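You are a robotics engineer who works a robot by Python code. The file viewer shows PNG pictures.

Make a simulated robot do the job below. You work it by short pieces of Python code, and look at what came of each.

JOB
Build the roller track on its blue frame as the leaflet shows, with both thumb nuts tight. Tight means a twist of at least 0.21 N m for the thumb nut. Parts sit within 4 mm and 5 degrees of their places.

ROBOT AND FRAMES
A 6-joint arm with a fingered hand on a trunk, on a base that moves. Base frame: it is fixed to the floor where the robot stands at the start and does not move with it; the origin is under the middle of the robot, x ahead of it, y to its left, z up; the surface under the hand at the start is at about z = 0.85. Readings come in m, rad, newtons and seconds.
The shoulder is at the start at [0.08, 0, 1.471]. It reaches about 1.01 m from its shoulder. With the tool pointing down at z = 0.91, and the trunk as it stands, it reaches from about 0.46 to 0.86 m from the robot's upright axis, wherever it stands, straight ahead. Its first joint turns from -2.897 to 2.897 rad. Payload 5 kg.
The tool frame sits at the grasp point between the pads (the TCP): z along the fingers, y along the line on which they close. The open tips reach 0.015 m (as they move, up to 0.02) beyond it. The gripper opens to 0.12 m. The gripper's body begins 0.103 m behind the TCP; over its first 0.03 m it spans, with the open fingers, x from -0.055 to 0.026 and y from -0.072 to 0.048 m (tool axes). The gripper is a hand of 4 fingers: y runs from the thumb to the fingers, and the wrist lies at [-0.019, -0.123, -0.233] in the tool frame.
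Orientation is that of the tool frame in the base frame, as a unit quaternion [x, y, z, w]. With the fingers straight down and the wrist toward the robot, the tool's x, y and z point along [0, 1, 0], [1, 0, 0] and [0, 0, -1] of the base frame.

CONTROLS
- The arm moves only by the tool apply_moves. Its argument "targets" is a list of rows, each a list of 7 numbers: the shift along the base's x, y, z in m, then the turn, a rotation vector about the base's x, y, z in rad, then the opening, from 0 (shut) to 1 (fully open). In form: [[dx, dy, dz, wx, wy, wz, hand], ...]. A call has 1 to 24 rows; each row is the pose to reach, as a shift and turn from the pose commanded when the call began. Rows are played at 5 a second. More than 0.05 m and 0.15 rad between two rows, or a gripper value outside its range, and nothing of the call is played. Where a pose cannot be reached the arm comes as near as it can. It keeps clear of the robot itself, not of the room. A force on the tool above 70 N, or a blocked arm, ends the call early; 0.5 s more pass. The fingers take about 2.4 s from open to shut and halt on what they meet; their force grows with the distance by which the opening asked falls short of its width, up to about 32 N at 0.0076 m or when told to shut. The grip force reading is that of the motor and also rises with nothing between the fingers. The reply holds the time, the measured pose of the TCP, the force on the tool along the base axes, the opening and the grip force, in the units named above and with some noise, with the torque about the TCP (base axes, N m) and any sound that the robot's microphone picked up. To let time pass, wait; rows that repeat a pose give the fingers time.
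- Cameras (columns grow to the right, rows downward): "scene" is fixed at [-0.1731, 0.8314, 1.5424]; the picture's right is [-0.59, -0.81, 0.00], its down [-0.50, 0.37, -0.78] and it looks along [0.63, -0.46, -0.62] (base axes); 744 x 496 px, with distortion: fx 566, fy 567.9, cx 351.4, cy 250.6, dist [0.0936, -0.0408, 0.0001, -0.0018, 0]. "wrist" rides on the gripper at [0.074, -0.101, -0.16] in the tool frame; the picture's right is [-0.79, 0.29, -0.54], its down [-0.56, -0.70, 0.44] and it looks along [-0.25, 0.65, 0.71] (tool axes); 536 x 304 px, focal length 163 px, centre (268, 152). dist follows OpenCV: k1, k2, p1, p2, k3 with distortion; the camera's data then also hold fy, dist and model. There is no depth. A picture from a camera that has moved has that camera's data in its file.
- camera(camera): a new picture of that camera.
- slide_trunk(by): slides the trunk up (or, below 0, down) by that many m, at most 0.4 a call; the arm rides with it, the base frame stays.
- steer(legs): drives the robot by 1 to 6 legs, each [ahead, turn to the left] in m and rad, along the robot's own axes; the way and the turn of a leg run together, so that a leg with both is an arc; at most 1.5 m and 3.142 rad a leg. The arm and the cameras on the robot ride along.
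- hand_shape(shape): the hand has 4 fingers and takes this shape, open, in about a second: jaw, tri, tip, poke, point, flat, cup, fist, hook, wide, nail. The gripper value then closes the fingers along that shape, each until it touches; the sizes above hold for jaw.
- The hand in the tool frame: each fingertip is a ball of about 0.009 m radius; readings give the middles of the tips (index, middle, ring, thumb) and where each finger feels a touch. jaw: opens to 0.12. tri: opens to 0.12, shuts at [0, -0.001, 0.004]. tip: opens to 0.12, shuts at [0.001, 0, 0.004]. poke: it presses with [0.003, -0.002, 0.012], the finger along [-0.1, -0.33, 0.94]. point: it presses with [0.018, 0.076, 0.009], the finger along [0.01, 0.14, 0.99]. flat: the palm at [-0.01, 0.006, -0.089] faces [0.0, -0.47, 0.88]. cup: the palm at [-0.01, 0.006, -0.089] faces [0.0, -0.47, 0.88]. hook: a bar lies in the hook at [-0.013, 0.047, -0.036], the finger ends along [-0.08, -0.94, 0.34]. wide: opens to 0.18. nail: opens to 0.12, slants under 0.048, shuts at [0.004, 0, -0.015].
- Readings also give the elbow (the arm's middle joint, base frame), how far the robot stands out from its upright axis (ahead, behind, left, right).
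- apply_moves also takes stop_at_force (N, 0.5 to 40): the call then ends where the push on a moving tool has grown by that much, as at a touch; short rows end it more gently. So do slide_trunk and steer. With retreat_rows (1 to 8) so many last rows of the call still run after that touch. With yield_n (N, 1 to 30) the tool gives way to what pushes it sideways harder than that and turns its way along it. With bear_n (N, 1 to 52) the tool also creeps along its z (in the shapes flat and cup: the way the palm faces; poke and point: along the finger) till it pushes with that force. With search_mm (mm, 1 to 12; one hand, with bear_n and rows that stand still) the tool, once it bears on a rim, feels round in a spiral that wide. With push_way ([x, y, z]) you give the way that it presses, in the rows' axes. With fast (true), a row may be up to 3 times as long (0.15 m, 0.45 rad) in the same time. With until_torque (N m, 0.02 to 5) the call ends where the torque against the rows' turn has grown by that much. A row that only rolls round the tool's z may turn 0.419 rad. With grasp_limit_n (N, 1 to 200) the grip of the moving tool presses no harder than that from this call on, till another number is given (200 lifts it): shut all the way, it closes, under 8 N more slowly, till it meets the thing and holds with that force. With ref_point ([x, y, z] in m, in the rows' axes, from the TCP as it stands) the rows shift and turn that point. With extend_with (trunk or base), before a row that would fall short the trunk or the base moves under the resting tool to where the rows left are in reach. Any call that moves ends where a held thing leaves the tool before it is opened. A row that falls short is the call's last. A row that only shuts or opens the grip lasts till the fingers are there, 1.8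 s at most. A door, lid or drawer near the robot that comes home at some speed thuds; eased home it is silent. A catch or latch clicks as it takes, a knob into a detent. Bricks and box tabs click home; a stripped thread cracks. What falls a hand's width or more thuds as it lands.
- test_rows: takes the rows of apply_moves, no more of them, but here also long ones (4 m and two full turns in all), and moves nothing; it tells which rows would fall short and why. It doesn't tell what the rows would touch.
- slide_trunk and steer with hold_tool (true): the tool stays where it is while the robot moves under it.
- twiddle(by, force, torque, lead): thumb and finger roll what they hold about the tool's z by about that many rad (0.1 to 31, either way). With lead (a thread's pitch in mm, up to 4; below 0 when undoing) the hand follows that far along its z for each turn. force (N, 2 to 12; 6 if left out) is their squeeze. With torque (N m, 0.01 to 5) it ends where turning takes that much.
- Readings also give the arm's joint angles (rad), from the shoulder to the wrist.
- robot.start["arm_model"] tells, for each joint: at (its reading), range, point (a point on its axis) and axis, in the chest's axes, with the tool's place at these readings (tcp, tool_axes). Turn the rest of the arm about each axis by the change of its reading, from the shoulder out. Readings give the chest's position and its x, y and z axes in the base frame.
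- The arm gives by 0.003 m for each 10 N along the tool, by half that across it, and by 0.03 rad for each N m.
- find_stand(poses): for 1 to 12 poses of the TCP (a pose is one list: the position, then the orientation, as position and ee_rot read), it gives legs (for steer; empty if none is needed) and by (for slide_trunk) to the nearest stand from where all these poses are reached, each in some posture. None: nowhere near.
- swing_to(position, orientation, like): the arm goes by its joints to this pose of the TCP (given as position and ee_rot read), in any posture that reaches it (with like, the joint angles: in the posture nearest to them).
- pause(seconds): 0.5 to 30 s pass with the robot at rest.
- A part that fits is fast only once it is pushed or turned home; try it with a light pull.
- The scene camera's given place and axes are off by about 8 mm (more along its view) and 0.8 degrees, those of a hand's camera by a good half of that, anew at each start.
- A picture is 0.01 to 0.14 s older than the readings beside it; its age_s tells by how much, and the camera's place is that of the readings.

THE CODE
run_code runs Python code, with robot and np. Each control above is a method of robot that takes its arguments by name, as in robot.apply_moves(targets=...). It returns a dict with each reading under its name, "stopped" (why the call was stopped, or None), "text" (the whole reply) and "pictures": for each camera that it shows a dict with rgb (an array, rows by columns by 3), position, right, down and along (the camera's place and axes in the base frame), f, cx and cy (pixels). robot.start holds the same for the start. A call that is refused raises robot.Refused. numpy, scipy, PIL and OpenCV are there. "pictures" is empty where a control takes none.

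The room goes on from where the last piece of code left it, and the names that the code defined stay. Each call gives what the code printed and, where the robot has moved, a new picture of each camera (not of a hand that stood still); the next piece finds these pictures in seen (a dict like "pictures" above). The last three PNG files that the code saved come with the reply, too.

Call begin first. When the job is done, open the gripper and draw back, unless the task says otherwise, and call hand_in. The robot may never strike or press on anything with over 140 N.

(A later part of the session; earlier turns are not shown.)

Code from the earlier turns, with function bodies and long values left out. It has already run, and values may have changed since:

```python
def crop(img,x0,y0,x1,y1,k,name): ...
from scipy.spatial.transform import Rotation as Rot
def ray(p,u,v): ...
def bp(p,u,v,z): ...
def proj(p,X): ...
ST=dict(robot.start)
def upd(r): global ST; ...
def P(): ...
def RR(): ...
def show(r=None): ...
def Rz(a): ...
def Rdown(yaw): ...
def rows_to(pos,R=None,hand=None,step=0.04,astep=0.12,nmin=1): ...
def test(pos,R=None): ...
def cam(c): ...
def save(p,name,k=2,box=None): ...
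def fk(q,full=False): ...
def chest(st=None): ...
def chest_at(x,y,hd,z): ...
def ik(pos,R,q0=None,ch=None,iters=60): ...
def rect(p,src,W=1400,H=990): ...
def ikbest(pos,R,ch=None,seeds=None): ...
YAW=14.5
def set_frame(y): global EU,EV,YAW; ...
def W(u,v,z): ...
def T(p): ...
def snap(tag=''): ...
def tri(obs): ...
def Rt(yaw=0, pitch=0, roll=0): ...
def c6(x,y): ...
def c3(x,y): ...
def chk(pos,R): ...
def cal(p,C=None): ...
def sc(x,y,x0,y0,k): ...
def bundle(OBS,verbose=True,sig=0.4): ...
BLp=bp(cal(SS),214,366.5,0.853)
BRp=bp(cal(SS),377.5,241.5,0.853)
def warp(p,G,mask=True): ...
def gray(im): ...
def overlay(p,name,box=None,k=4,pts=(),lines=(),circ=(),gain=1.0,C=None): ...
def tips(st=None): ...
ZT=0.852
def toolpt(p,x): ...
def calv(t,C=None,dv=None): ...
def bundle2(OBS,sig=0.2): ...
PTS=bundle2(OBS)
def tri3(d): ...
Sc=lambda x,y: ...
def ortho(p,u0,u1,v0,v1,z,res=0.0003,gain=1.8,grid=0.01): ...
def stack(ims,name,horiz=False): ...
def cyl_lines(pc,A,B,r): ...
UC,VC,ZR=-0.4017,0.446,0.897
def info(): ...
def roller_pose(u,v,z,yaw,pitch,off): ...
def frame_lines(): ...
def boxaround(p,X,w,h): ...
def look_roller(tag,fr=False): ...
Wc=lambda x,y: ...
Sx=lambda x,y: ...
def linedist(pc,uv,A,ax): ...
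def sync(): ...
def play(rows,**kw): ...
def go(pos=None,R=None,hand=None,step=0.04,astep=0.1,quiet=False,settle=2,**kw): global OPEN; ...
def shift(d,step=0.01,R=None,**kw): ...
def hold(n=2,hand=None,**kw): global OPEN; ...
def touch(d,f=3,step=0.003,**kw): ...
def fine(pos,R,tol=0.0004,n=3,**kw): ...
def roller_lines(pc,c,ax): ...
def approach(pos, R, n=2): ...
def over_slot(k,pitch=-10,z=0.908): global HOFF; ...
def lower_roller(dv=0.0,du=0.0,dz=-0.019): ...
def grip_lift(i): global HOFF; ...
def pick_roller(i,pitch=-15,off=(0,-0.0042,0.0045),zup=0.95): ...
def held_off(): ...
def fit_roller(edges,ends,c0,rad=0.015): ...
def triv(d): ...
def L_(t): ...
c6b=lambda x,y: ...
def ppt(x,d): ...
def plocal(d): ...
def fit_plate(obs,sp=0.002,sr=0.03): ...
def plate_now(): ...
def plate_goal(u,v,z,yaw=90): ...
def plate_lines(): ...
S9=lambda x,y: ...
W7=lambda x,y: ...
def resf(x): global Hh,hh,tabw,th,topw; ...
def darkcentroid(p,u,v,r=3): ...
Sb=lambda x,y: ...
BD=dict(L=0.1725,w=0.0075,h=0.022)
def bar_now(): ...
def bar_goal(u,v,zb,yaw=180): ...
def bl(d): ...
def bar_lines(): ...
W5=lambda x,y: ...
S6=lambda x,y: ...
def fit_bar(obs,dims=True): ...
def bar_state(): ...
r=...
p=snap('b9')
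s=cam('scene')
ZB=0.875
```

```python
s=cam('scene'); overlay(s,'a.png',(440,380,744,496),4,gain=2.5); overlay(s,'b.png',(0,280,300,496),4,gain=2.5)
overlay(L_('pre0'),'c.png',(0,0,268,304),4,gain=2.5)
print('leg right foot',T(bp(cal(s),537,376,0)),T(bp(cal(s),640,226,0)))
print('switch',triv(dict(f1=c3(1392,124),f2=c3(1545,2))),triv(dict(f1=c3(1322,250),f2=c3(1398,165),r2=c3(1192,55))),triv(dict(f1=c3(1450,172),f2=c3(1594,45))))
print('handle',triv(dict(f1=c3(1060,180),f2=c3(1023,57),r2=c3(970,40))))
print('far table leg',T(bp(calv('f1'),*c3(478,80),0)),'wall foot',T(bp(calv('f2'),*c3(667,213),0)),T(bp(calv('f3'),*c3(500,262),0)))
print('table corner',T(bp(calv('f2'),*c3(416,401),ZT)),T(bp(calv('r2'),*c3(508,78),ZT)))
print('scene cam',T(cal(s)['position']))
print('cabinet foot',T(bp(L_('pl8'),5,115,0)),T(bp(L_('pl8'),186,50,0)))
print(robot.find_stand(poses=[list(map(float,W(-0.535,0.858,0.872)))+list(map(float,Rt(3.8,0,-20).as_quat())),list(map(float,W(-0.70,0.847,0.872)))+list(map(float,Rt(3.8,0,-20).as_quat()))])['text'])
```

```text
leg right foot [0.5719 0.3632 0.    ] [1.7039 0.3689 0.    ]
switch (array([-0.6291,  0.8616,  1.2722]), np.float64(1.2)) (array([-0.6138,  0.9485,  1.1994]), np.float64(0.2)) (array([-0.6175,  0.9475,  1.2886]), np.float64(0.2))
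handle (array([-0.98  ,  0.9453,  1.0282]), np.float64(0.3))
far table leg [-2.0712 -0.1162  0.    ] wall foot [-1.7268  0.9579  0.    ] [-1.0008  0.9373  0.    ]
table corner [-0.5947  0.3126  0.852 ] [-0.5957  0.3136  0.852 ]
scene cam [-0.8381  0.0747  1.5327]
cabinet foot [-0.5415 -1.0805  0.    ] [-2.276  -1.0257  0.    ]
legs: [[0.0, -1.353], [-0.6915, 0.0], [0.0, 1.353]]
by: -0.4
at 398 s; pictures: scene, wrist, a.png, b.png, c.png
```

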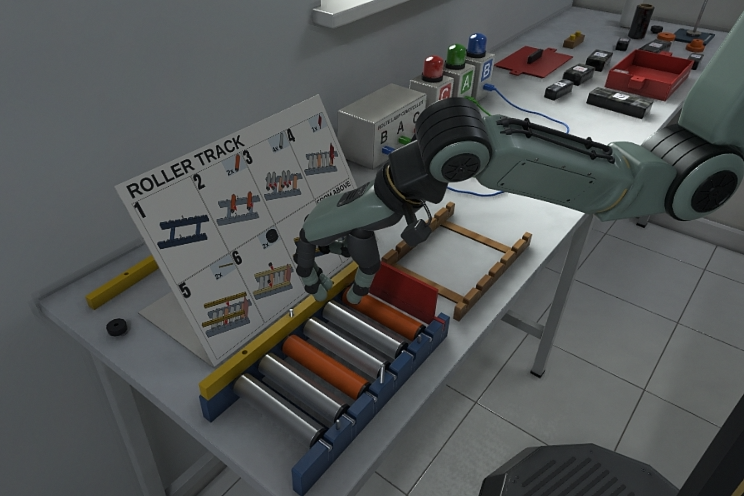

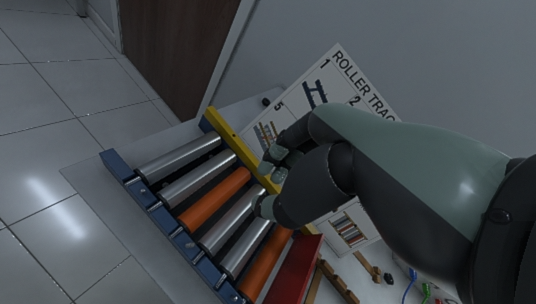

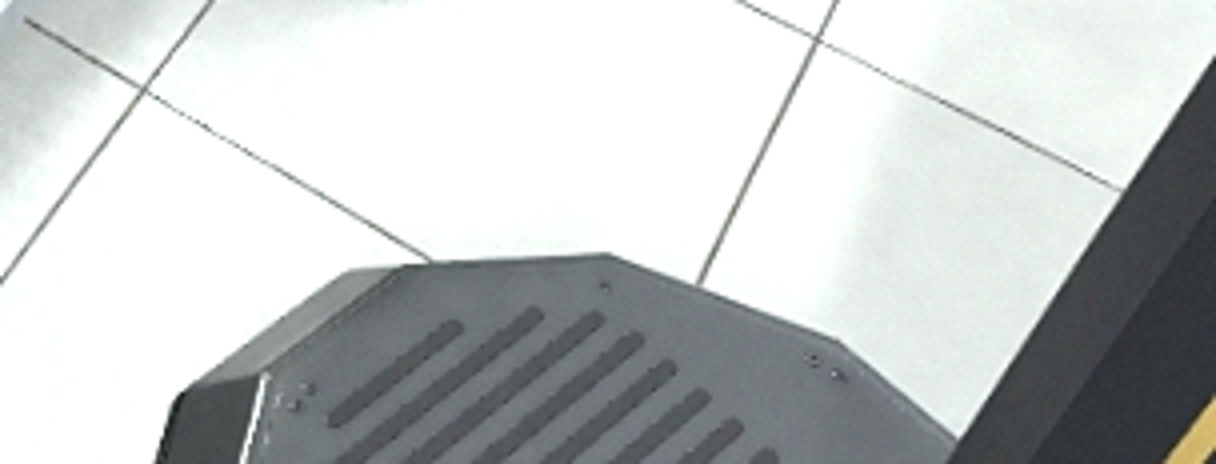

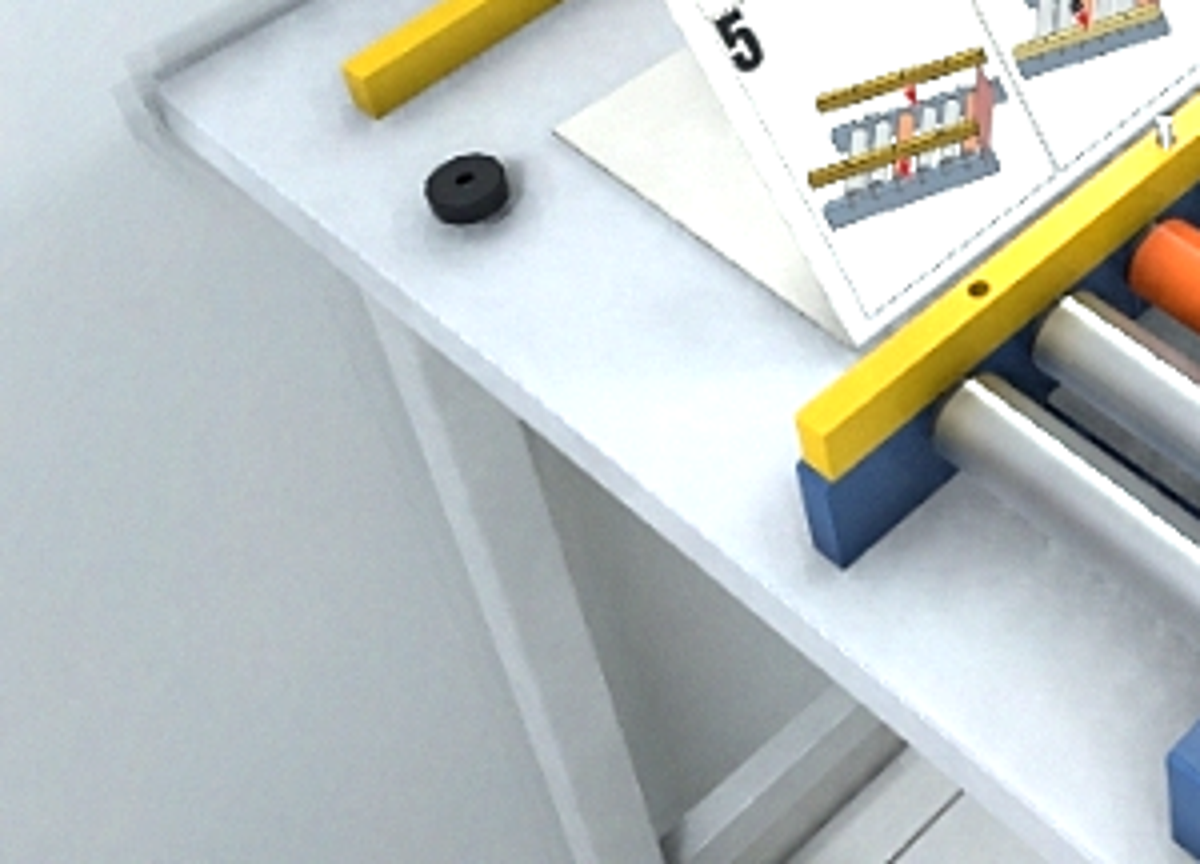

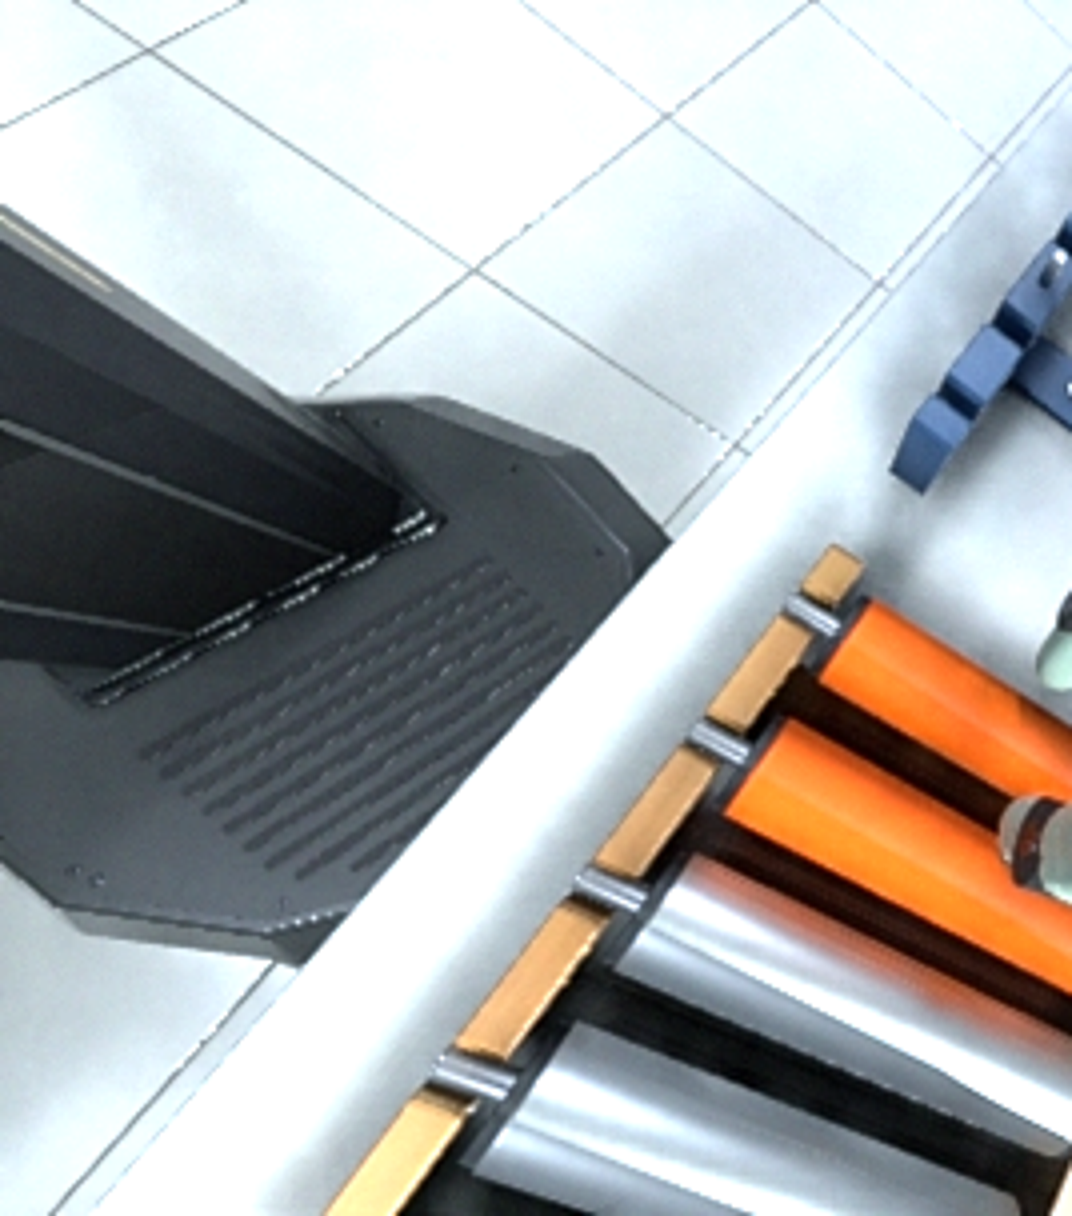

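```python
pos=W(-0.52,0.30,1.25); R=Rt(100,50)
print(chk(pos,R)); 
pc=dict(position=pos+R.apply([0.074,-0.101,-0.16]),right=R.apply([-0.79,0.29,-0.54]),down=R.apply([-0.56,-0.70,0.44]),along=R.apply([-0.25,0.65,0.71]),f=163,cx=268,cy=152)
print(proj(pc,cal(s)['position']))
for yaw in (100,115,130):
  for pt in (50,65):
    R=Rt(yaw,pt); pc=dict(position=pos+R.apply([0.074,-0.101,-0.16]),right=R.apply([-0.79,0.29,-0.54]),down=R.apply([-0.56,-0.70,0.44]),along=R.apply([-0.25,0.65,0.71]),f=163,cx=268,cy=152)
    print(yaw,pt,proj(pc,cal(s)['position']),chk(pos,R))
```

```text
(np.float64(0.59), array([-0.0486,  0.148 ,  1.159 ]), array([-0.2698,  0.3639,  1.3056]))
[[252.08    47.9398]]
100 50 [[252.08    47.9398]] (np.float64(0.59), array([-0.0486,  0.148 ,  1.159 ]), array([-0.2698,  0.3639,  1.3056]))
100 65 [[232.9248  80.0439]] (np.float64(0.72), array([-0.0296,  0.1305,  1.1533]), array([-0.2643,  0.3649,  1.2371]))
115 50 [[273.8058  72.7345]] (np.float64(0.68), array([-0.0812,  0.1923,  1.177 ]), array([-0.2948,  0.4265,  1.3056]))
115 65 [[253.2248 101.4815]] (np.float64(0.77), array([-0.0666,  0.1786,  1.1694]), array([-0.2898,  0.4288,  1.2371]))
130 50 [[295.3396  92.3268]] (np.float64(0.44), array([-0.1176,  0.2361,  1.2058]), array([-0.3353,  0.4804,  1.3056]))
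130 65 [[273.7693 118.3676]] (np.float64(0.5), array([-0.1076,  0.2279,  1.1983]), array([-0.331 ,  0.484 ,  1.2371]))
at 398 s; pictures: none, as the robot has not moved
```

```python
go(W(-0.42,0.38,1.12),Rt(55,15),quiet=True)
go(W(-0.52,0.30,1.22),Rt(100,60))
p=snap('up'); overlay(p,'a.png',None,3,pts=[cal(s)['position']],gain=1.3)
go(W(-0.30,0.40,1.12),Rt(40,15),quiet=True)
go(np.array([0.50,0.0,1.10]),Rdown(0)*Rot.from_rotvec([-0.2,0,0])); print(ST['text'])
```

```text
T [-0.5205  0.3003  1.2195] F [ 0.0157 -0.1925  0.07  ] M [ 0.0355 -0.021   0.02  ] w 0.0248 g 0.1 touch None stop None {}
  !! ["out of reach, approached as far as the arm can: row 7 (row 7: the arm would meet the robot's body; short by 0.008 m and 0.017 rad)"]
T [-0.1459  0.428   1.1146] F [-0.4976 -0.2691  0.    ] M [0.0114 0.0383 0.    ] w 0.0248 g 0.2 touch None stop None {}
clock: 411.0
position: [0.3685, 0.2621, 1.1146]
ee_rot: [0.445, 0.887, 0.112, 0.049]
contact_force: [-0.4, 0.4, 0.0]
moment: [0.04, 0.0, 0.0]
width: 0.0248
grip_force: 0.2
shape: tri
fingertips: [[0.0109, 0.0207, 0.0045], [-0.0108, 0.0219, 0.0044], [-0.0336, -0.0084, -0.0665], [-0.0001, -0.0238, 0.0042]]
joint angles: [-0.712, -0.326, 0.0, 2.475, -0.049, -1.26, 0.068]
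elbow: [0.007, -0.0604, 1.1576]
out of reach, approached as far as the arm can: row 7 (row 7: the arm would meet the robot's body; short by 0.008 m and 0.017 rad)
joints allow a turn about the tool's z of: [1.222, 0.0]
trunk travel left (down, up): [-0.834, 0.006]
robot x, y, heading: [-0.0024, 0.0012, -0.001]
stands out: [0.429, 0.296, 0.338, 0.338]
chest position: [0.001, -0.0007, 1.5552]
chest axes: [[1.0, 0.0, 0.0], [0.0, 1.0, 0.0001], [0.0, -0.0001, 1.0]]
at 411 s; pictures: scene, wrist, a.png
```

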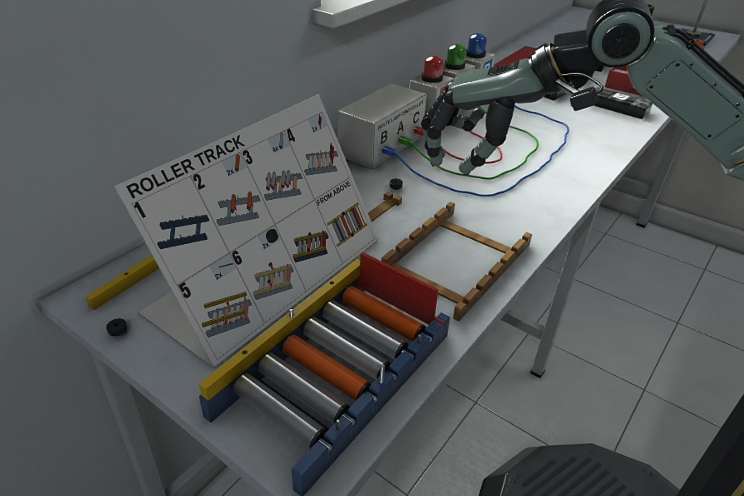

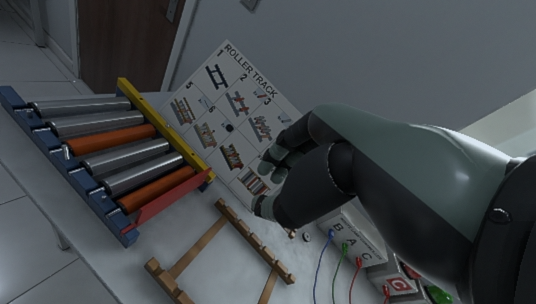

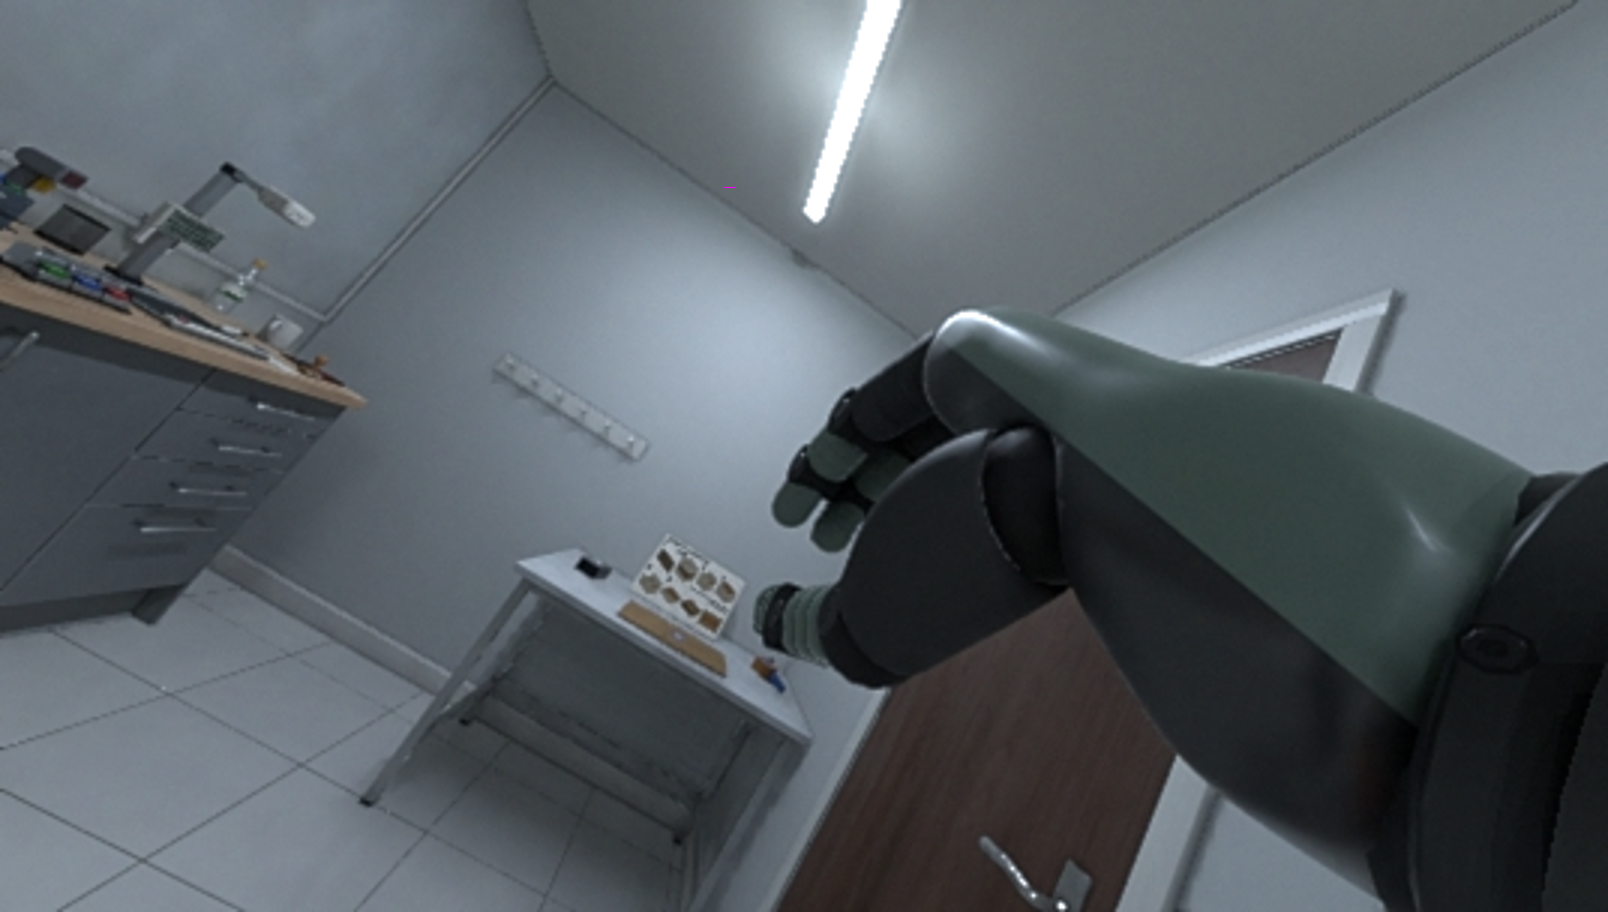

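```python
def chest_T(u,v,hd,z):
    p=W(u,v,z); return p,Rz(YAW+hd).as_matrix()
goals={'barend':(W(-0.535,0.858,0.872),Rt(3.8,0,-20)),'barpull':(W(-0.69,0.848,0.874),Rt(3.8,0,-20)),'barup':(W(-0.75,0.80,1.0),Rt(3.8,0,-20)),'near':(W(UC,0.36,0.917),Rt(0,0,-20)),'nearup':(W(UC,0.36,1.0),Rt(0,0,-20)),
'nut':(W(-0.553,0.774,0.868),Rt(-50)),'nutup':(W(-0.553,0.774,1.0),Rt(-50)),'studN':(W(UC,0.36,0.93),Rt(-80)),'studF':(W(UC,0.532,0.93),Rt(-70))}
for st in [(-0.98,0.30,-50),(-0.98,0.22,-50),(-1.0,0.35,-60)]:
  for tz in (1.555,1.50):
    print(st,tz)
    for k,(a,b) in goals.items():
        r=ikbest(a,b,chest_T(*st,tz)); print('   ',k,None if r is None else (round(r[2],2),T(r[3][3]).round(2),T(r[3][5]).round(2),r[0].round(2)))
```

```text
1.18]), array([-0.59,  0.73,  1.1 ]), array([-0.16,  0.34,  0.  ,  1.09,  0.34, -0.77, -1.06]))
    barpull (np.float64(1.12), array([-0.89,  0.42,  1.15]), array([-0.74,  0.72,  1.1 ]), array([-0.43,  0.08,  0.  ,  1.45,  0.08, -0.81, -0.66]))
    barup (np.float64(0.58), array([-0.92,  0.36,  1.15]), array([-0.8 ,  0.67,  1.23]), array([-0.53, -0.07,  0.  ,  1.99, -0.01, -1.2 , -0.53]))
    near (np.float64(0.52), array([-0.79,  0.32,  1.17]), array([-0.46,  0.24,  1.14]), array([ 0.94,  0.22,  0.  ,  1.39,  0.71, -1.48, -1.95]))
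    nearup (np.float64(0.34), array([-0.79,  0.32,  1.17]), array([-0.46,  0.24,  1.23]), array([ 0.94,  0.23,  0.  ,  1.62,  0.71, -1.67, -1.79]))
    nut (np.float64(1.13), array([-0.86,  0.42,  1.16]), array([-0.63,  0.68,  1.1 ]), array([-0.16,  0.15,  0.  ,  1.37, -0.12, -0.88,  0.21]))
    nutup (np.float64(0.74), array([-0.85,  0.43,  1.16]), array([-0.63,  0.68,  1.23]), array([-0.16,  0.15,  0.  ,  1.75, -0.1 , -1.27,  0.16]))
    studN (np.float64(0.89), array([-0.86,  0.35,  1.15]), array([-0.52,  0.32,  1.16]), array([ 0.78,  0.05,  0.  ,  1.67,  0.17, -1.1 , -0.28]))
    studF (np.float64(0.94), array([-0.84,  0.37,  1.15]), array([-0.51,  0.47,  1.16]), array([ 0.41,  0.11,  0.  ,  1.6 ,  0.04, -1.06, -0.07]))
(-0.98, 0.3, -50) 1.5
    barend (np.float64(1.07), array([-0.81,  0.47,  1.12]), array([-0.59,  0.73,  1.1 ]), array([-0.16,  0.31,  0.  ,  1.29,  0.29, -0.93, -0.99]))
    barpull (np.float64(0.94), array([-0.89,  0.41,  1.1 ]), array([-0.74,  0.72,  1.1 ]), array([-0.43,  0.07,  0.  ,  1.62,  0.07, -0.97, -0.64]))
    barup (np.float64(0.45), array([-0.91,  0.38,  1.09]), array([-0.8 ,  0.67,  1.23]), array([-0.53, -0.03,  0.  ,  2.11, -0.01, -1.36, -0.53]))
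    near (np.float64(0.4), array([-0.79,  0.32,  1.11]), array([-0.46,  0.24,  1.14]), array([ 0.94,  0.23,  0.  ,  1.55,  0.71, -1.61, -1.85]))
    nearup (np.float64(0.23), array([-0.78,  0.32,  1.12]), array([-0.46,  0.24,  1.23]), array([ 0.94,  0.27,  0.  ,  1.74,  0.73, -1.78, -1.69]))
    nut (np.float64(0.96), array([-0.86,  0.42,  1.1 ]), array([-0.63,  0.68,  1.1 ]), array([-0.16,  0.13,  0.  ,  1.55, -0.11, -1.05,  0.18]))
    nutup (np.float64(0.59), array([-0.84,  0.44,  1.11]), array([-0.63,  0.68,  1.23]), array([-0.16,  0.19,  0.  ,  1.87, -0.1 , -1.42,  0.14]))
    studN (np.float64(0.75), array([-0.85,  0.35,  1.1 ]), array([-0.52,  0.32,  1.16]), array([ 0.78,  0.06,  0.  ,  1.82,  0.16, -1.25, -0.25]))
    studF (np.float64(0.79), array([-0.83,  0.38,  1.1 ]), array([-0.51,  0.47,  1.16]), array([ 0.41,  0.12,  0.  ,  1.74,  0.04, -1.22, -0.06]))
(-0.98, 0.22, -50) 1.555
    barend (np.float64(0.67), array([-0.77,  0.48,  1.23]), array([-0.59,  0.73,  1.1 ]), array([-0.25,  0.57,  0.  ,  0.71,  0.31, -0.59, -1.01]))
    barpull (np.float64(1.15), array([-0.86,  0.41,  1.17]), array([-0.74,  0.72,  1.1 ]), array([-0.5 ,  0.28,  0.  ,  1.19,  0.01, -0.74, -0.56]))
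    barup (np.float64(0.78), array([-0.9 ,  0.35,  1.15]), array([-0.8 ,  0.67,  1.23]), array([-0.59,  0.11,  0.  ,  1.78, -0.06, -1.17, -0.46]))
    near (np.float64(0.62), array([-0.8 ,  0.26,  1.16]), array([-0.46,  0.24,  1.14]), array([ 0.77,  0.19,  0.  ,  1.43,  0.68, -1.38, -1.81]))
    nearup (np.float64(0.44), array([-0.8 ,  0.26,  1.16]), array([-0.46,  0.24,  1.23]), array([ 0.77,  0.2 ,  0.  ,  1.66,  0.67, -1.57, -1.66]))
    nut (np.float64(1.09), array([-0.82,  0.41,  1.18]), array([-0.63,  0.68,  1.1 ]), array([-0.27,  0.32,  0.  ,  1.13, -0.22, -0.83,  0.36]))
    nutup (np.float64(0.79), array([-0.83,  0.4 ,  1.18]), array([-0.63,  0.68,  1.23]), array([-0.27,  0.31,  0.  ,  1.54, -0.17, -1.22,  0.27]))
    studN (np.float64(0.9), array([-0.86,  0.28,  1.15]), array([-0.52,  0.32,  1.16]), array([ 0.58,  0.05,  0.  ,  1.67,  0.04, -1.08, -0.06]))
    studF (np.float64(0.96), array([-0.82,  0.32,  1.16]), array([-0.51,  0.47,  1.16]), array([ 0.24,  0.18,  0.  ,  1.5 , -0.07, -1.05,  0.12]))
(-0.98, 0.22, -50) 1.5
    barend (np.float64(0.95), array([-0.78,  0.46,  1.16]), array([-0.59,  0.73,  1.1 ]), array([-0.25,  0.5 ,  0.  ,  0.99,  0.24, -0.8 , -0.91]))
    barpull (np.float64(1.09), array([-0.87,  0.4 ,  1.12]), array([-0.74,  0.72,  1.1 ]), array([-0.5 ,  0.26,  0.  ,  1.38,  0.01, -0.91, -0.56]))
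    barup (np.float64(0.67), array([-0.89,  0.37,  1.1 ]), array([-0.8 ,  0.67,  1.23]), array([-0.59,  0.15,  0.  ,  1.9 , -0.05, -1.33, -0.47]))
    near (np.float64(0.5), array([-0.8 ,  0.26,  1.11]), array([-0.46,  0.24,  1.14]), array([ 0.77,  0.19,  0.  ,  1.59,  0.67, -1.51, -1.71]))
    nearup (np.float64(0.32), array([-0.79,  0.26,  1.11]), array([-0.46,  0.24,  1.23]), array([ 0.77,  0.24,  0.  ,  1.78,  0.68, -1.69, -1.57]))
    nut (np.float64(1.01), array([-0.83,  0.4 ,  1.12]), array([-0.63,  0.68,  1.1 ]), array([-0.27,  0.3 ,  0.  ,  1.32, -0.19, -1.  ,  0.32]))
    nutup (np.float64(0.64), array([-0.82,  0.41,  1.13]), array([-0.63,  0.68,  1.23]), array([-0.27,  0.34,  0.  ,  1.65, -0.16, -1.37,  0.25]))
    studN (np.float64(0.75), array([-0.85,  0.28,  1.1 ]), array([-0.52,  0.32,  1.16]), array([ 0.58,  0.07,  0.  ,  1.81,  0.03, -1.23, -0.06]))
    studF (np.float64(0.8), array([-0.81,  0.32,  1.11]), array([-0.51,  0.47,  1.16]), array([ 0.24,  0.2 ,  0.  ,  1.65, -0.07, -1.2 ,  0.11]))
(-1.0, 0.35, -60) 1.555
    barend (np.float64(1.14), array([-0.82,  0.5 ,  1.17]), array([-0.59,  0.73,  1.1 ]), array([-0.26,  0.28,  0.  ,  1.17,  0.38, -0.82, -1.14]))
    barpull (np.float64(1.03), array([-0.91,  0.43,  1.15]), array([-0.74,  0.72,  1.1 ]), array([-0.53,  0.01,  0.  ,  1.53,  0.14, -0.83, -0.76]))
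    barup (np.float64(0.5), array([-0.94,  0.37,  1.15]), array([-0.8 ,  0.67,  1.23]), array([-0.62, -0.15,  0.  ,  2.07,  0.04, -1.2 , -0.61]))
    near (np.float64(0.5), array([-0.79,  0.34,  1.18]), array([-0.46,  0.24,  1.14]), array([ 0.84,  0.28,  0.  ,  1.3 ,  0.72, -1.51, -2.02]))
    nearup (np.float64(0.31), array([-0.78,  0.34,  1.18]), array([-0.46,  0.24,  1.23]), array([ 0.84,  0.29,  0.  ,  1.54,  0.72, -1.69, -1.86]))
    nut (np.float64(1.12), array([-0.88,  0.44,  1.15]), array([-0.63,  0.68,  1.1 ]), array([-0.25,  0.09,  0.  ,  1.44, -0.06, -0.89,  0.1 ]))
    nutup (np.float64(0.73), array([-0.87,  0.45,  1.15]), array([-0.63,  0.68,  1.23]), array([-0.25,  0.11,  0.  ,  1.81, -0.05, -1.27,  0.08]))
    studN (np.float64(0.9), array([-0.86,  0.38,  1.15]), array([-0.52,  0.32,  1.16]), array([ 0.69,  0.09,  0.  ,  1.62,  0.23, -1.11, -0.38]))
    studF (np.float64(0.94), array([-0.85,  0.41,  1.16]), array([-0.51,  0.47,  1.16]), array([ 0.33,  0.12,  0.  ,  1.59,  0.11, -1.07, -0.18]))
(-1.0, 0.35, -60) 1.5
    barend (np.float64(1.03), array([-0.83,  0.49,  1.12]), array([-0.59,  0.73,  1.1 ]), array([-0.26,  0.26,  0.  ,  1.37,  0.34, -0.98, -1.07]))
    barpull (np.float64(0.86), array([-0.91,  0.42,  1.09]), array([-0.74,  0.72,  1.1 ]), array([-0.53,  0.  ,  0.  ,  1.7 ,  0.12, -0.99, -0.73]))
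    barup (np.float64(0.37), array([-0.93,  0.39,  1.09]), array([-0.8 ,  0.67,  1.23]), array([-0.62, -0.1 ,  0.  ,  2.19,  0.04, -1.37, -0.6 ]))
    near (np.float64(0.37), array([-0.79,  0.34,  1.12]), array([-0.46,  0.24,  1.14]), array([ 0.84,  0.28,  0.  ,  1.47,  0.72, -1.63, -1.91]))
    nearup (np.float64(0.2), array([-0.77,  0.34,  1.13]), array([-0.46,  0.24,  1.23]), array([ 0.84,  0.32,  0.  ,  1.66,  0.74, -1.81, -1.76]))
    nut (np.float64(0.96), array([-0.88,  0.44,  1.1 ]), array([-0.63,  0.68,  1.1 ]), array([-0.25,  0.08,  0.  ,  1.61, -0.05, -1.05,  0.09]))
    nutup (np.float64(0.58), array([-0.86,  0.46,  1.1 ]), array([-0.63,  0.68,  1.23]), array([-0.25,  0.15,  0.  ,  1.93, -0.05, -1.43,  0.07]))
    studN (np.float64(0.75), array([-0.85,  0.38,  1.1 ]), array([-0.52,  0.32,  1.16]), array([ 0.69,  0.1 ,  0.  ,  1.77,  0.21, -1.26, -0.35]))
    studF (np.float64(0.78), array([-0.84,  0.41,  1.1 ]), array([-0.51,  0.47,  1.16]), array([ 0.33,  0.13,  0.  ,  1.73,  0.1 , -1.23, -0.16]))
at 411 s; pictures: none, as the robot has not moved
```

```python
def base_T():
    x,y,h=ST['robot x, y, heading']; t=T(np.array([x,y,0])); return t[0],t[1],np.degrees(h)-YAW
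def wrap(a): return (a+180)%360-180
def steer(legs,**kw):
    r=upd(robot.steer(legs=[[float(a),float(np.radians(b))] for a,b in legs],**kw)); sync(); print('base',np.round(base_T(),3),'stop',r['stopped'],'tcp',T(P())); 
    for l in r['text'].split('\n'):
        if any(w in l for w in ('sound','thud','bump','crawl')): print('  NOTE:',l)
    return r
def drive_to(u,v,back=False):
    u0,v0,h=base_T(); d=np.hypot(u-u0,v-v0); a=np.degrees(np.arctan2(-(u-u0),v-v0))
    if back: a+=180; d=-d
    r=steer([[0,wrap(a-h)]])
    if r['stopped']: return r
    return steer([[d,0]])
def face(hd): return steer([[0,wrap(hd-base_T()[2])]])
r=steer([[-0.06,0]])
r=drive_to(-0.98,-0.08)
```

```text
base [ -0.017  -0.058 -16.6  ] stop None tcp [-0.1625  0.3707  1.1144]
base [-0.016 -0.061 94.439] stop None tcp [-0.3643 -0.3463  1.1144]
base [-0.986 -0.138 95.241] stop None tcp [-1.3323 -0.4339  1.1144]
at 424 s; pictures: scene, wrist
```

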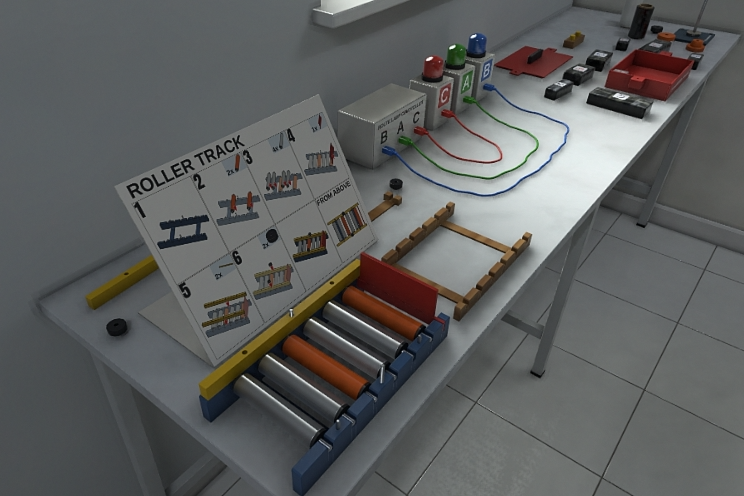

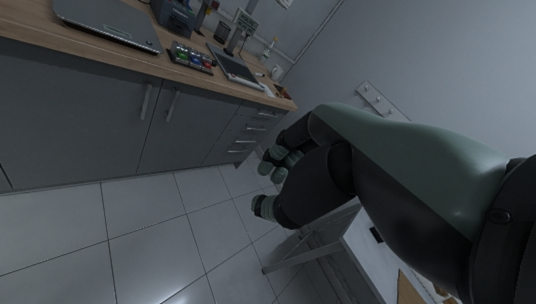

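```python
r=face(0)
r=steer([[0.25,0]])
u0,v0,h=base_T()
r=drive_to(-0.985,0.28)
r=face(-50)
hold(2); sync()
p=snap('left0'); overlay(p,'a.png',None,3,lines=frame_lines()+[[PTS['TL'],PTS['TR'],BRp,BLp,PTS['TL']]],pts=[W(-0.553,0.774,0.868),W(-0.4738,0.8623,0.875)],gain=1.6)
```

```text
base [-0.985 -0.14  -0.042] stop None tcp [-1.2491  0.2292  1.1131]
base [-0.989  0.107 -0.213] stop None tcp [-1.2476  0.4752  1.115 ]
base [-0.989  0.107 -1.417] stop None tcp [-1.2401  0.4833  1.1134]
base [-0.986  0.276 -1.016] stop None tcp [-1.2363  0.6512  1.1153]
base [ -0.983   0.276 -51.149] stop None tcp [-0.8604  0.7101  1.1146]
at 437 s; pictures: scene, wrist, a.png
```

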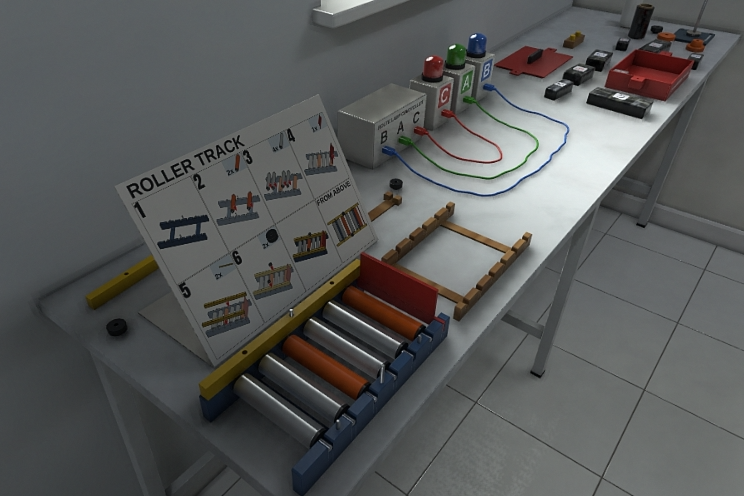

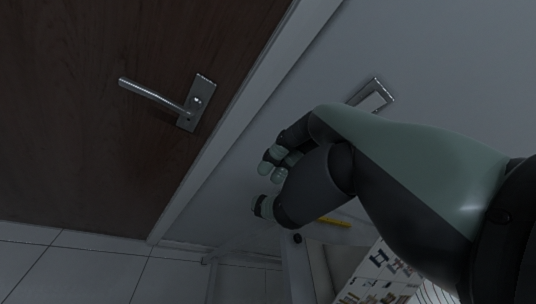

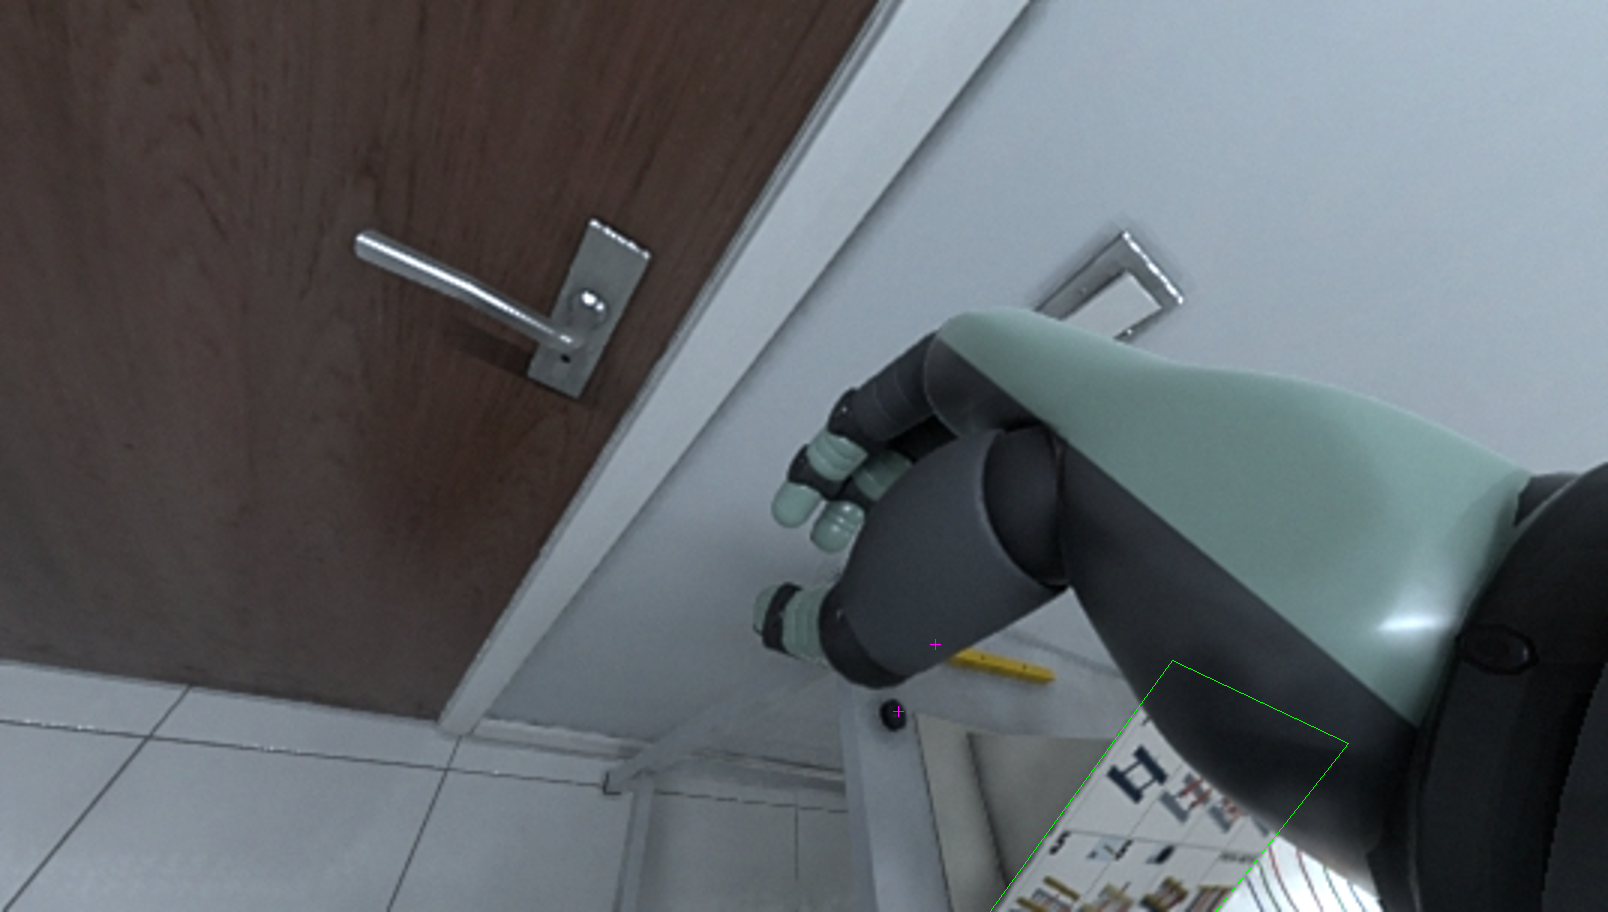

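```python
go(W(-0.68,0.74,1.02),Rt(-45,0),hand=0.24)
p=snap('n1'); overlay(p,'a.png',None,3,lines=frame_lines()+[[PTS['TL'],PTS['TR'],BRp,BLp,PTS['TL']]],pts=[W(-0.553,0.774,0.868),W(-0.4738,0.8623,0.875),W(-0.3787,0.8685,0.875)],gain=1.8)
go(W(-0.66,0.70,0.97),Rt(-85,0))
p=snap('n2'); overlay(p,'b.png',None,3,lines=frame_lines()+[[PTS['TL'],PTS['TR'],BRp,BLp,PTS['TL']]],pts=[W(-0.553,0.774,0.868),W(-0.4738,0.8623,0.875),W(-0.3787,0.8685,0.875)],gain=1.8)
```

```text
T [-0.6818  0.7416  1.0189] F [ 0.1831 -0.0859  0.09  ] M [ 0.0096 -0.0029  0.03  ] w 0.0278 g 0.0 touch None stop None {}
T [-0.6603  0.7013  0.9704] F [0.0327 0.4598 0.12  ] M [ 0.    0.   -0.01] w 0.0278 g 0.1 touch None stop None {}
at 442 s; pictures: scene, wrist, a.png, b.png
```

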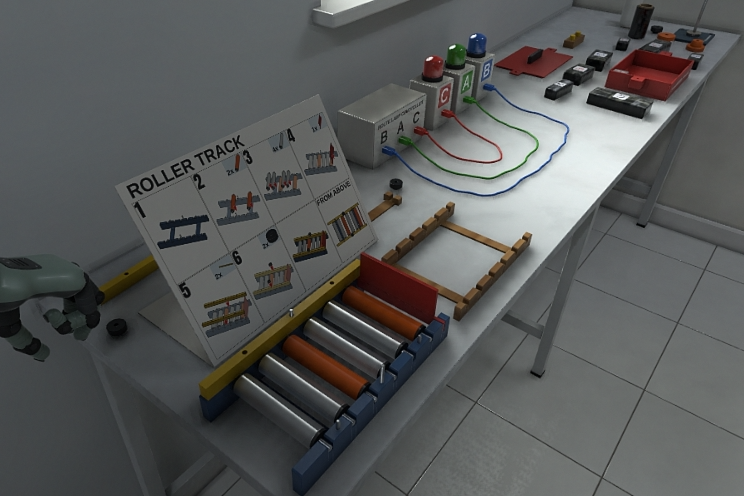

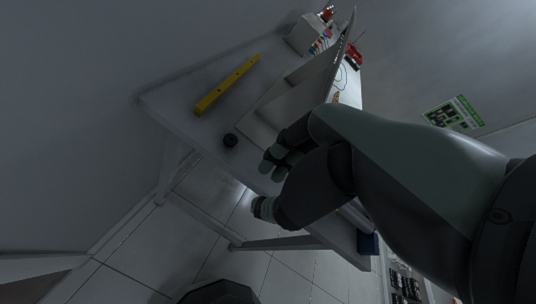

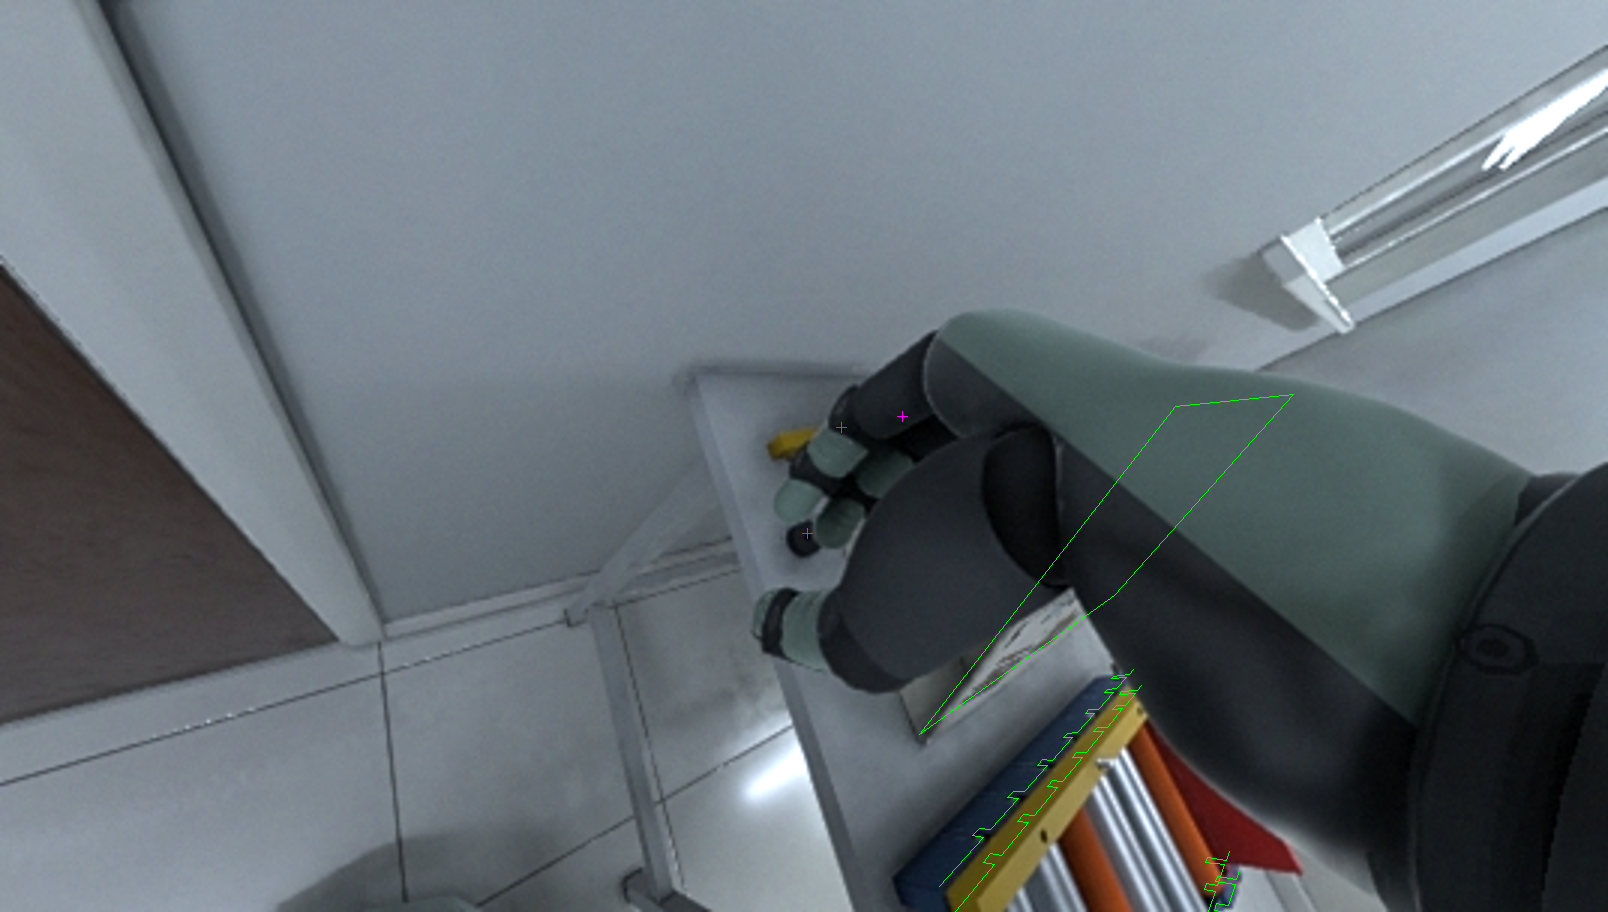

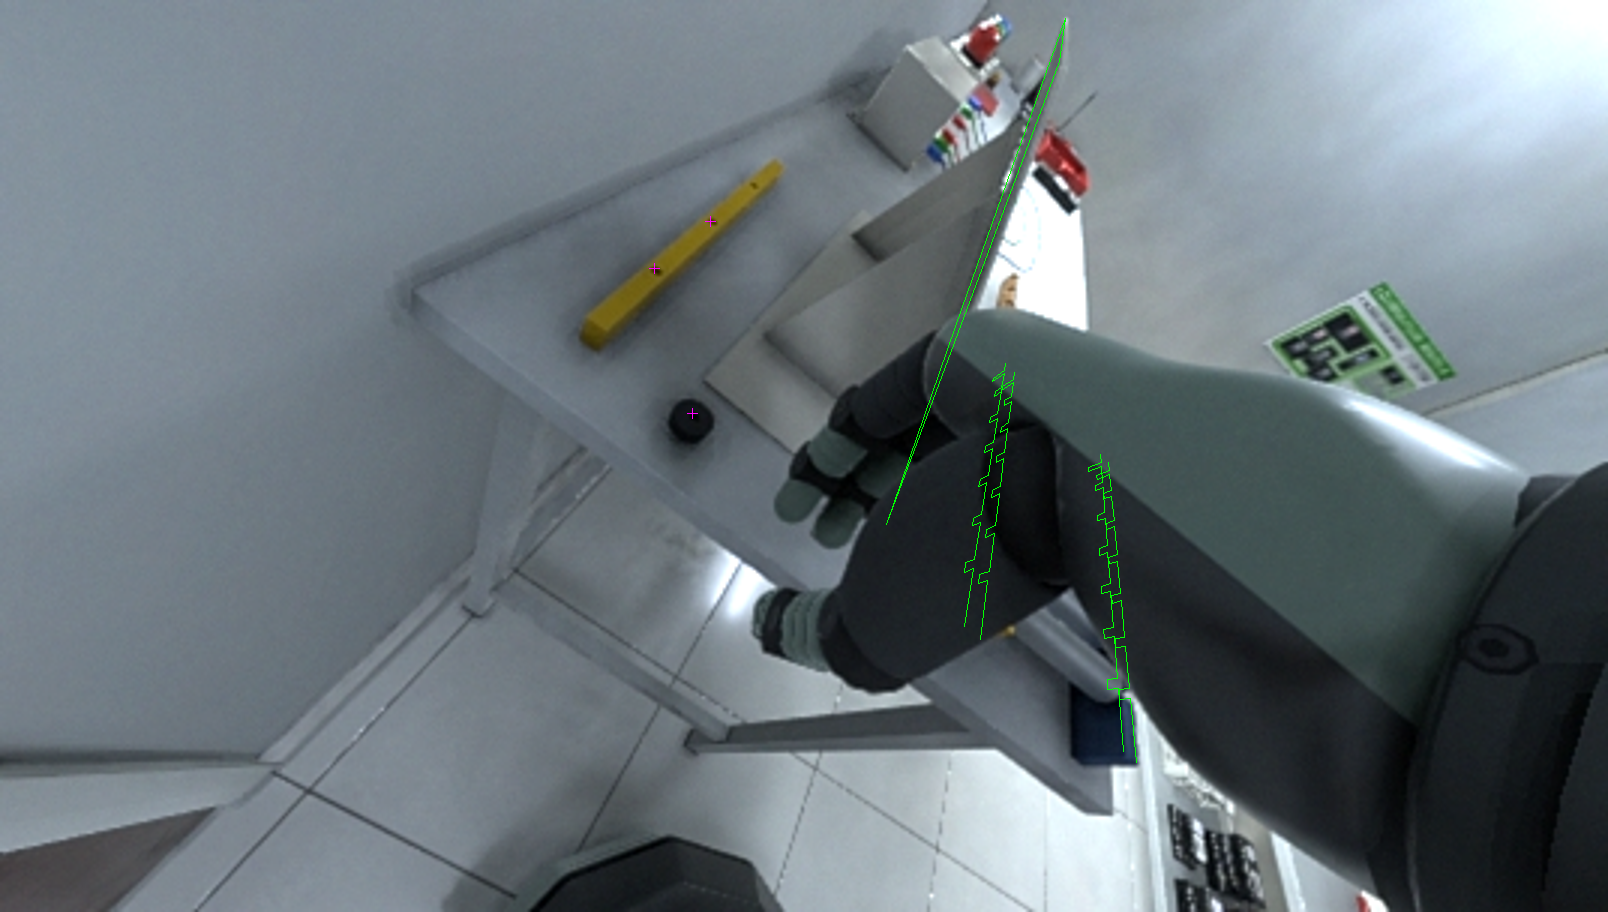

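```python
def segdist(a,b,c,d):
    t=np.linspace(0,1,30)[:,None]; A=a+(b-a)*t; B=c+(d-c)*t
    return np.linalg.norm(A[:,None]-B[None],axis=2).min()
def leaf_clear(pos,R):
    b=ikbest(pos,R); w=b[3][5]; e=b[3][3]; E=(PTS['TL'],BLp)
    return 'marg %.2f wrist %.3f forearm %.3f hand %.3f'%(b[2],segdist(w,w,*E),segdist(w,e,*E),segdist(w,pos+R.apply([-0.015,0,-0.09]),*E))
D2=np.array([np.cos(np.radians(3.8)),np.sin(np.radians(3.8))]); C2=np.array([-0.3790,0.8680])
ge=C2-0.157*D2; print(ge)
RE=Rt(3.8,0,-30); g=W(ge[0],ge[1],0.8705)-RE.apply([0,0,0.004])*[1,1,0]
for dz in (0,0.04): print(leaf_clear(g+[0,0,dz],RE))
print(leaf_clear(W(-0.55,0.857,0.872),Rt(3.8,0,-20)))
go(W(-0.66,0.78,0.97),Rt(-30,0,-15),quiet=True)
r=upd(robot.hand_shape(shape='tip')); hold(1,0.27); hold(2); sync()
go(W(-0.62,0.845,0.94),RE,quiet=True)
go(g+[0,0,0.04],RE,step=0.02,stop_at_force=5); approach(g+[0,0,0.04],RE); info()
p=snap('e1'); overlay(p,'a.png',(150,80,400,304),4,gain=2.5,pts=[W(*(C2-0.096*D2),0.875),W(*(C2-0.172*D2),0.875)])
s=cam('scene'); overlay(s,'b.png',(0,130,260,380),4,gain=2.0)
```

```text
[-0.5357  0.8576]
marg 1.01 wrist 0.121 forearm 0.121 hand 0.115
marg 1.17 wrist 0.121 forearm 0.121 hand 0.109
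marg 1.00 wrist 0.095 forearm 0.095 hand 0.092
T [-0.5363  0.8564  0.9102] F [ 0.0463 -0.1599 -0.37  ] M [-0.0383  0.0114 -0.03  ] w 0.0305 g 0.0 touch None stop None {}
T [-0.5385  0.8567  0.911 ] F [ 0.3067 -0.0914  0.08  ] M [-0.0153 -0.0163  0.01  ] w 0.0305 g 0.0 touch None stop None {}
at 459 s; pictures: scene, wrist, a.png, b.png
```

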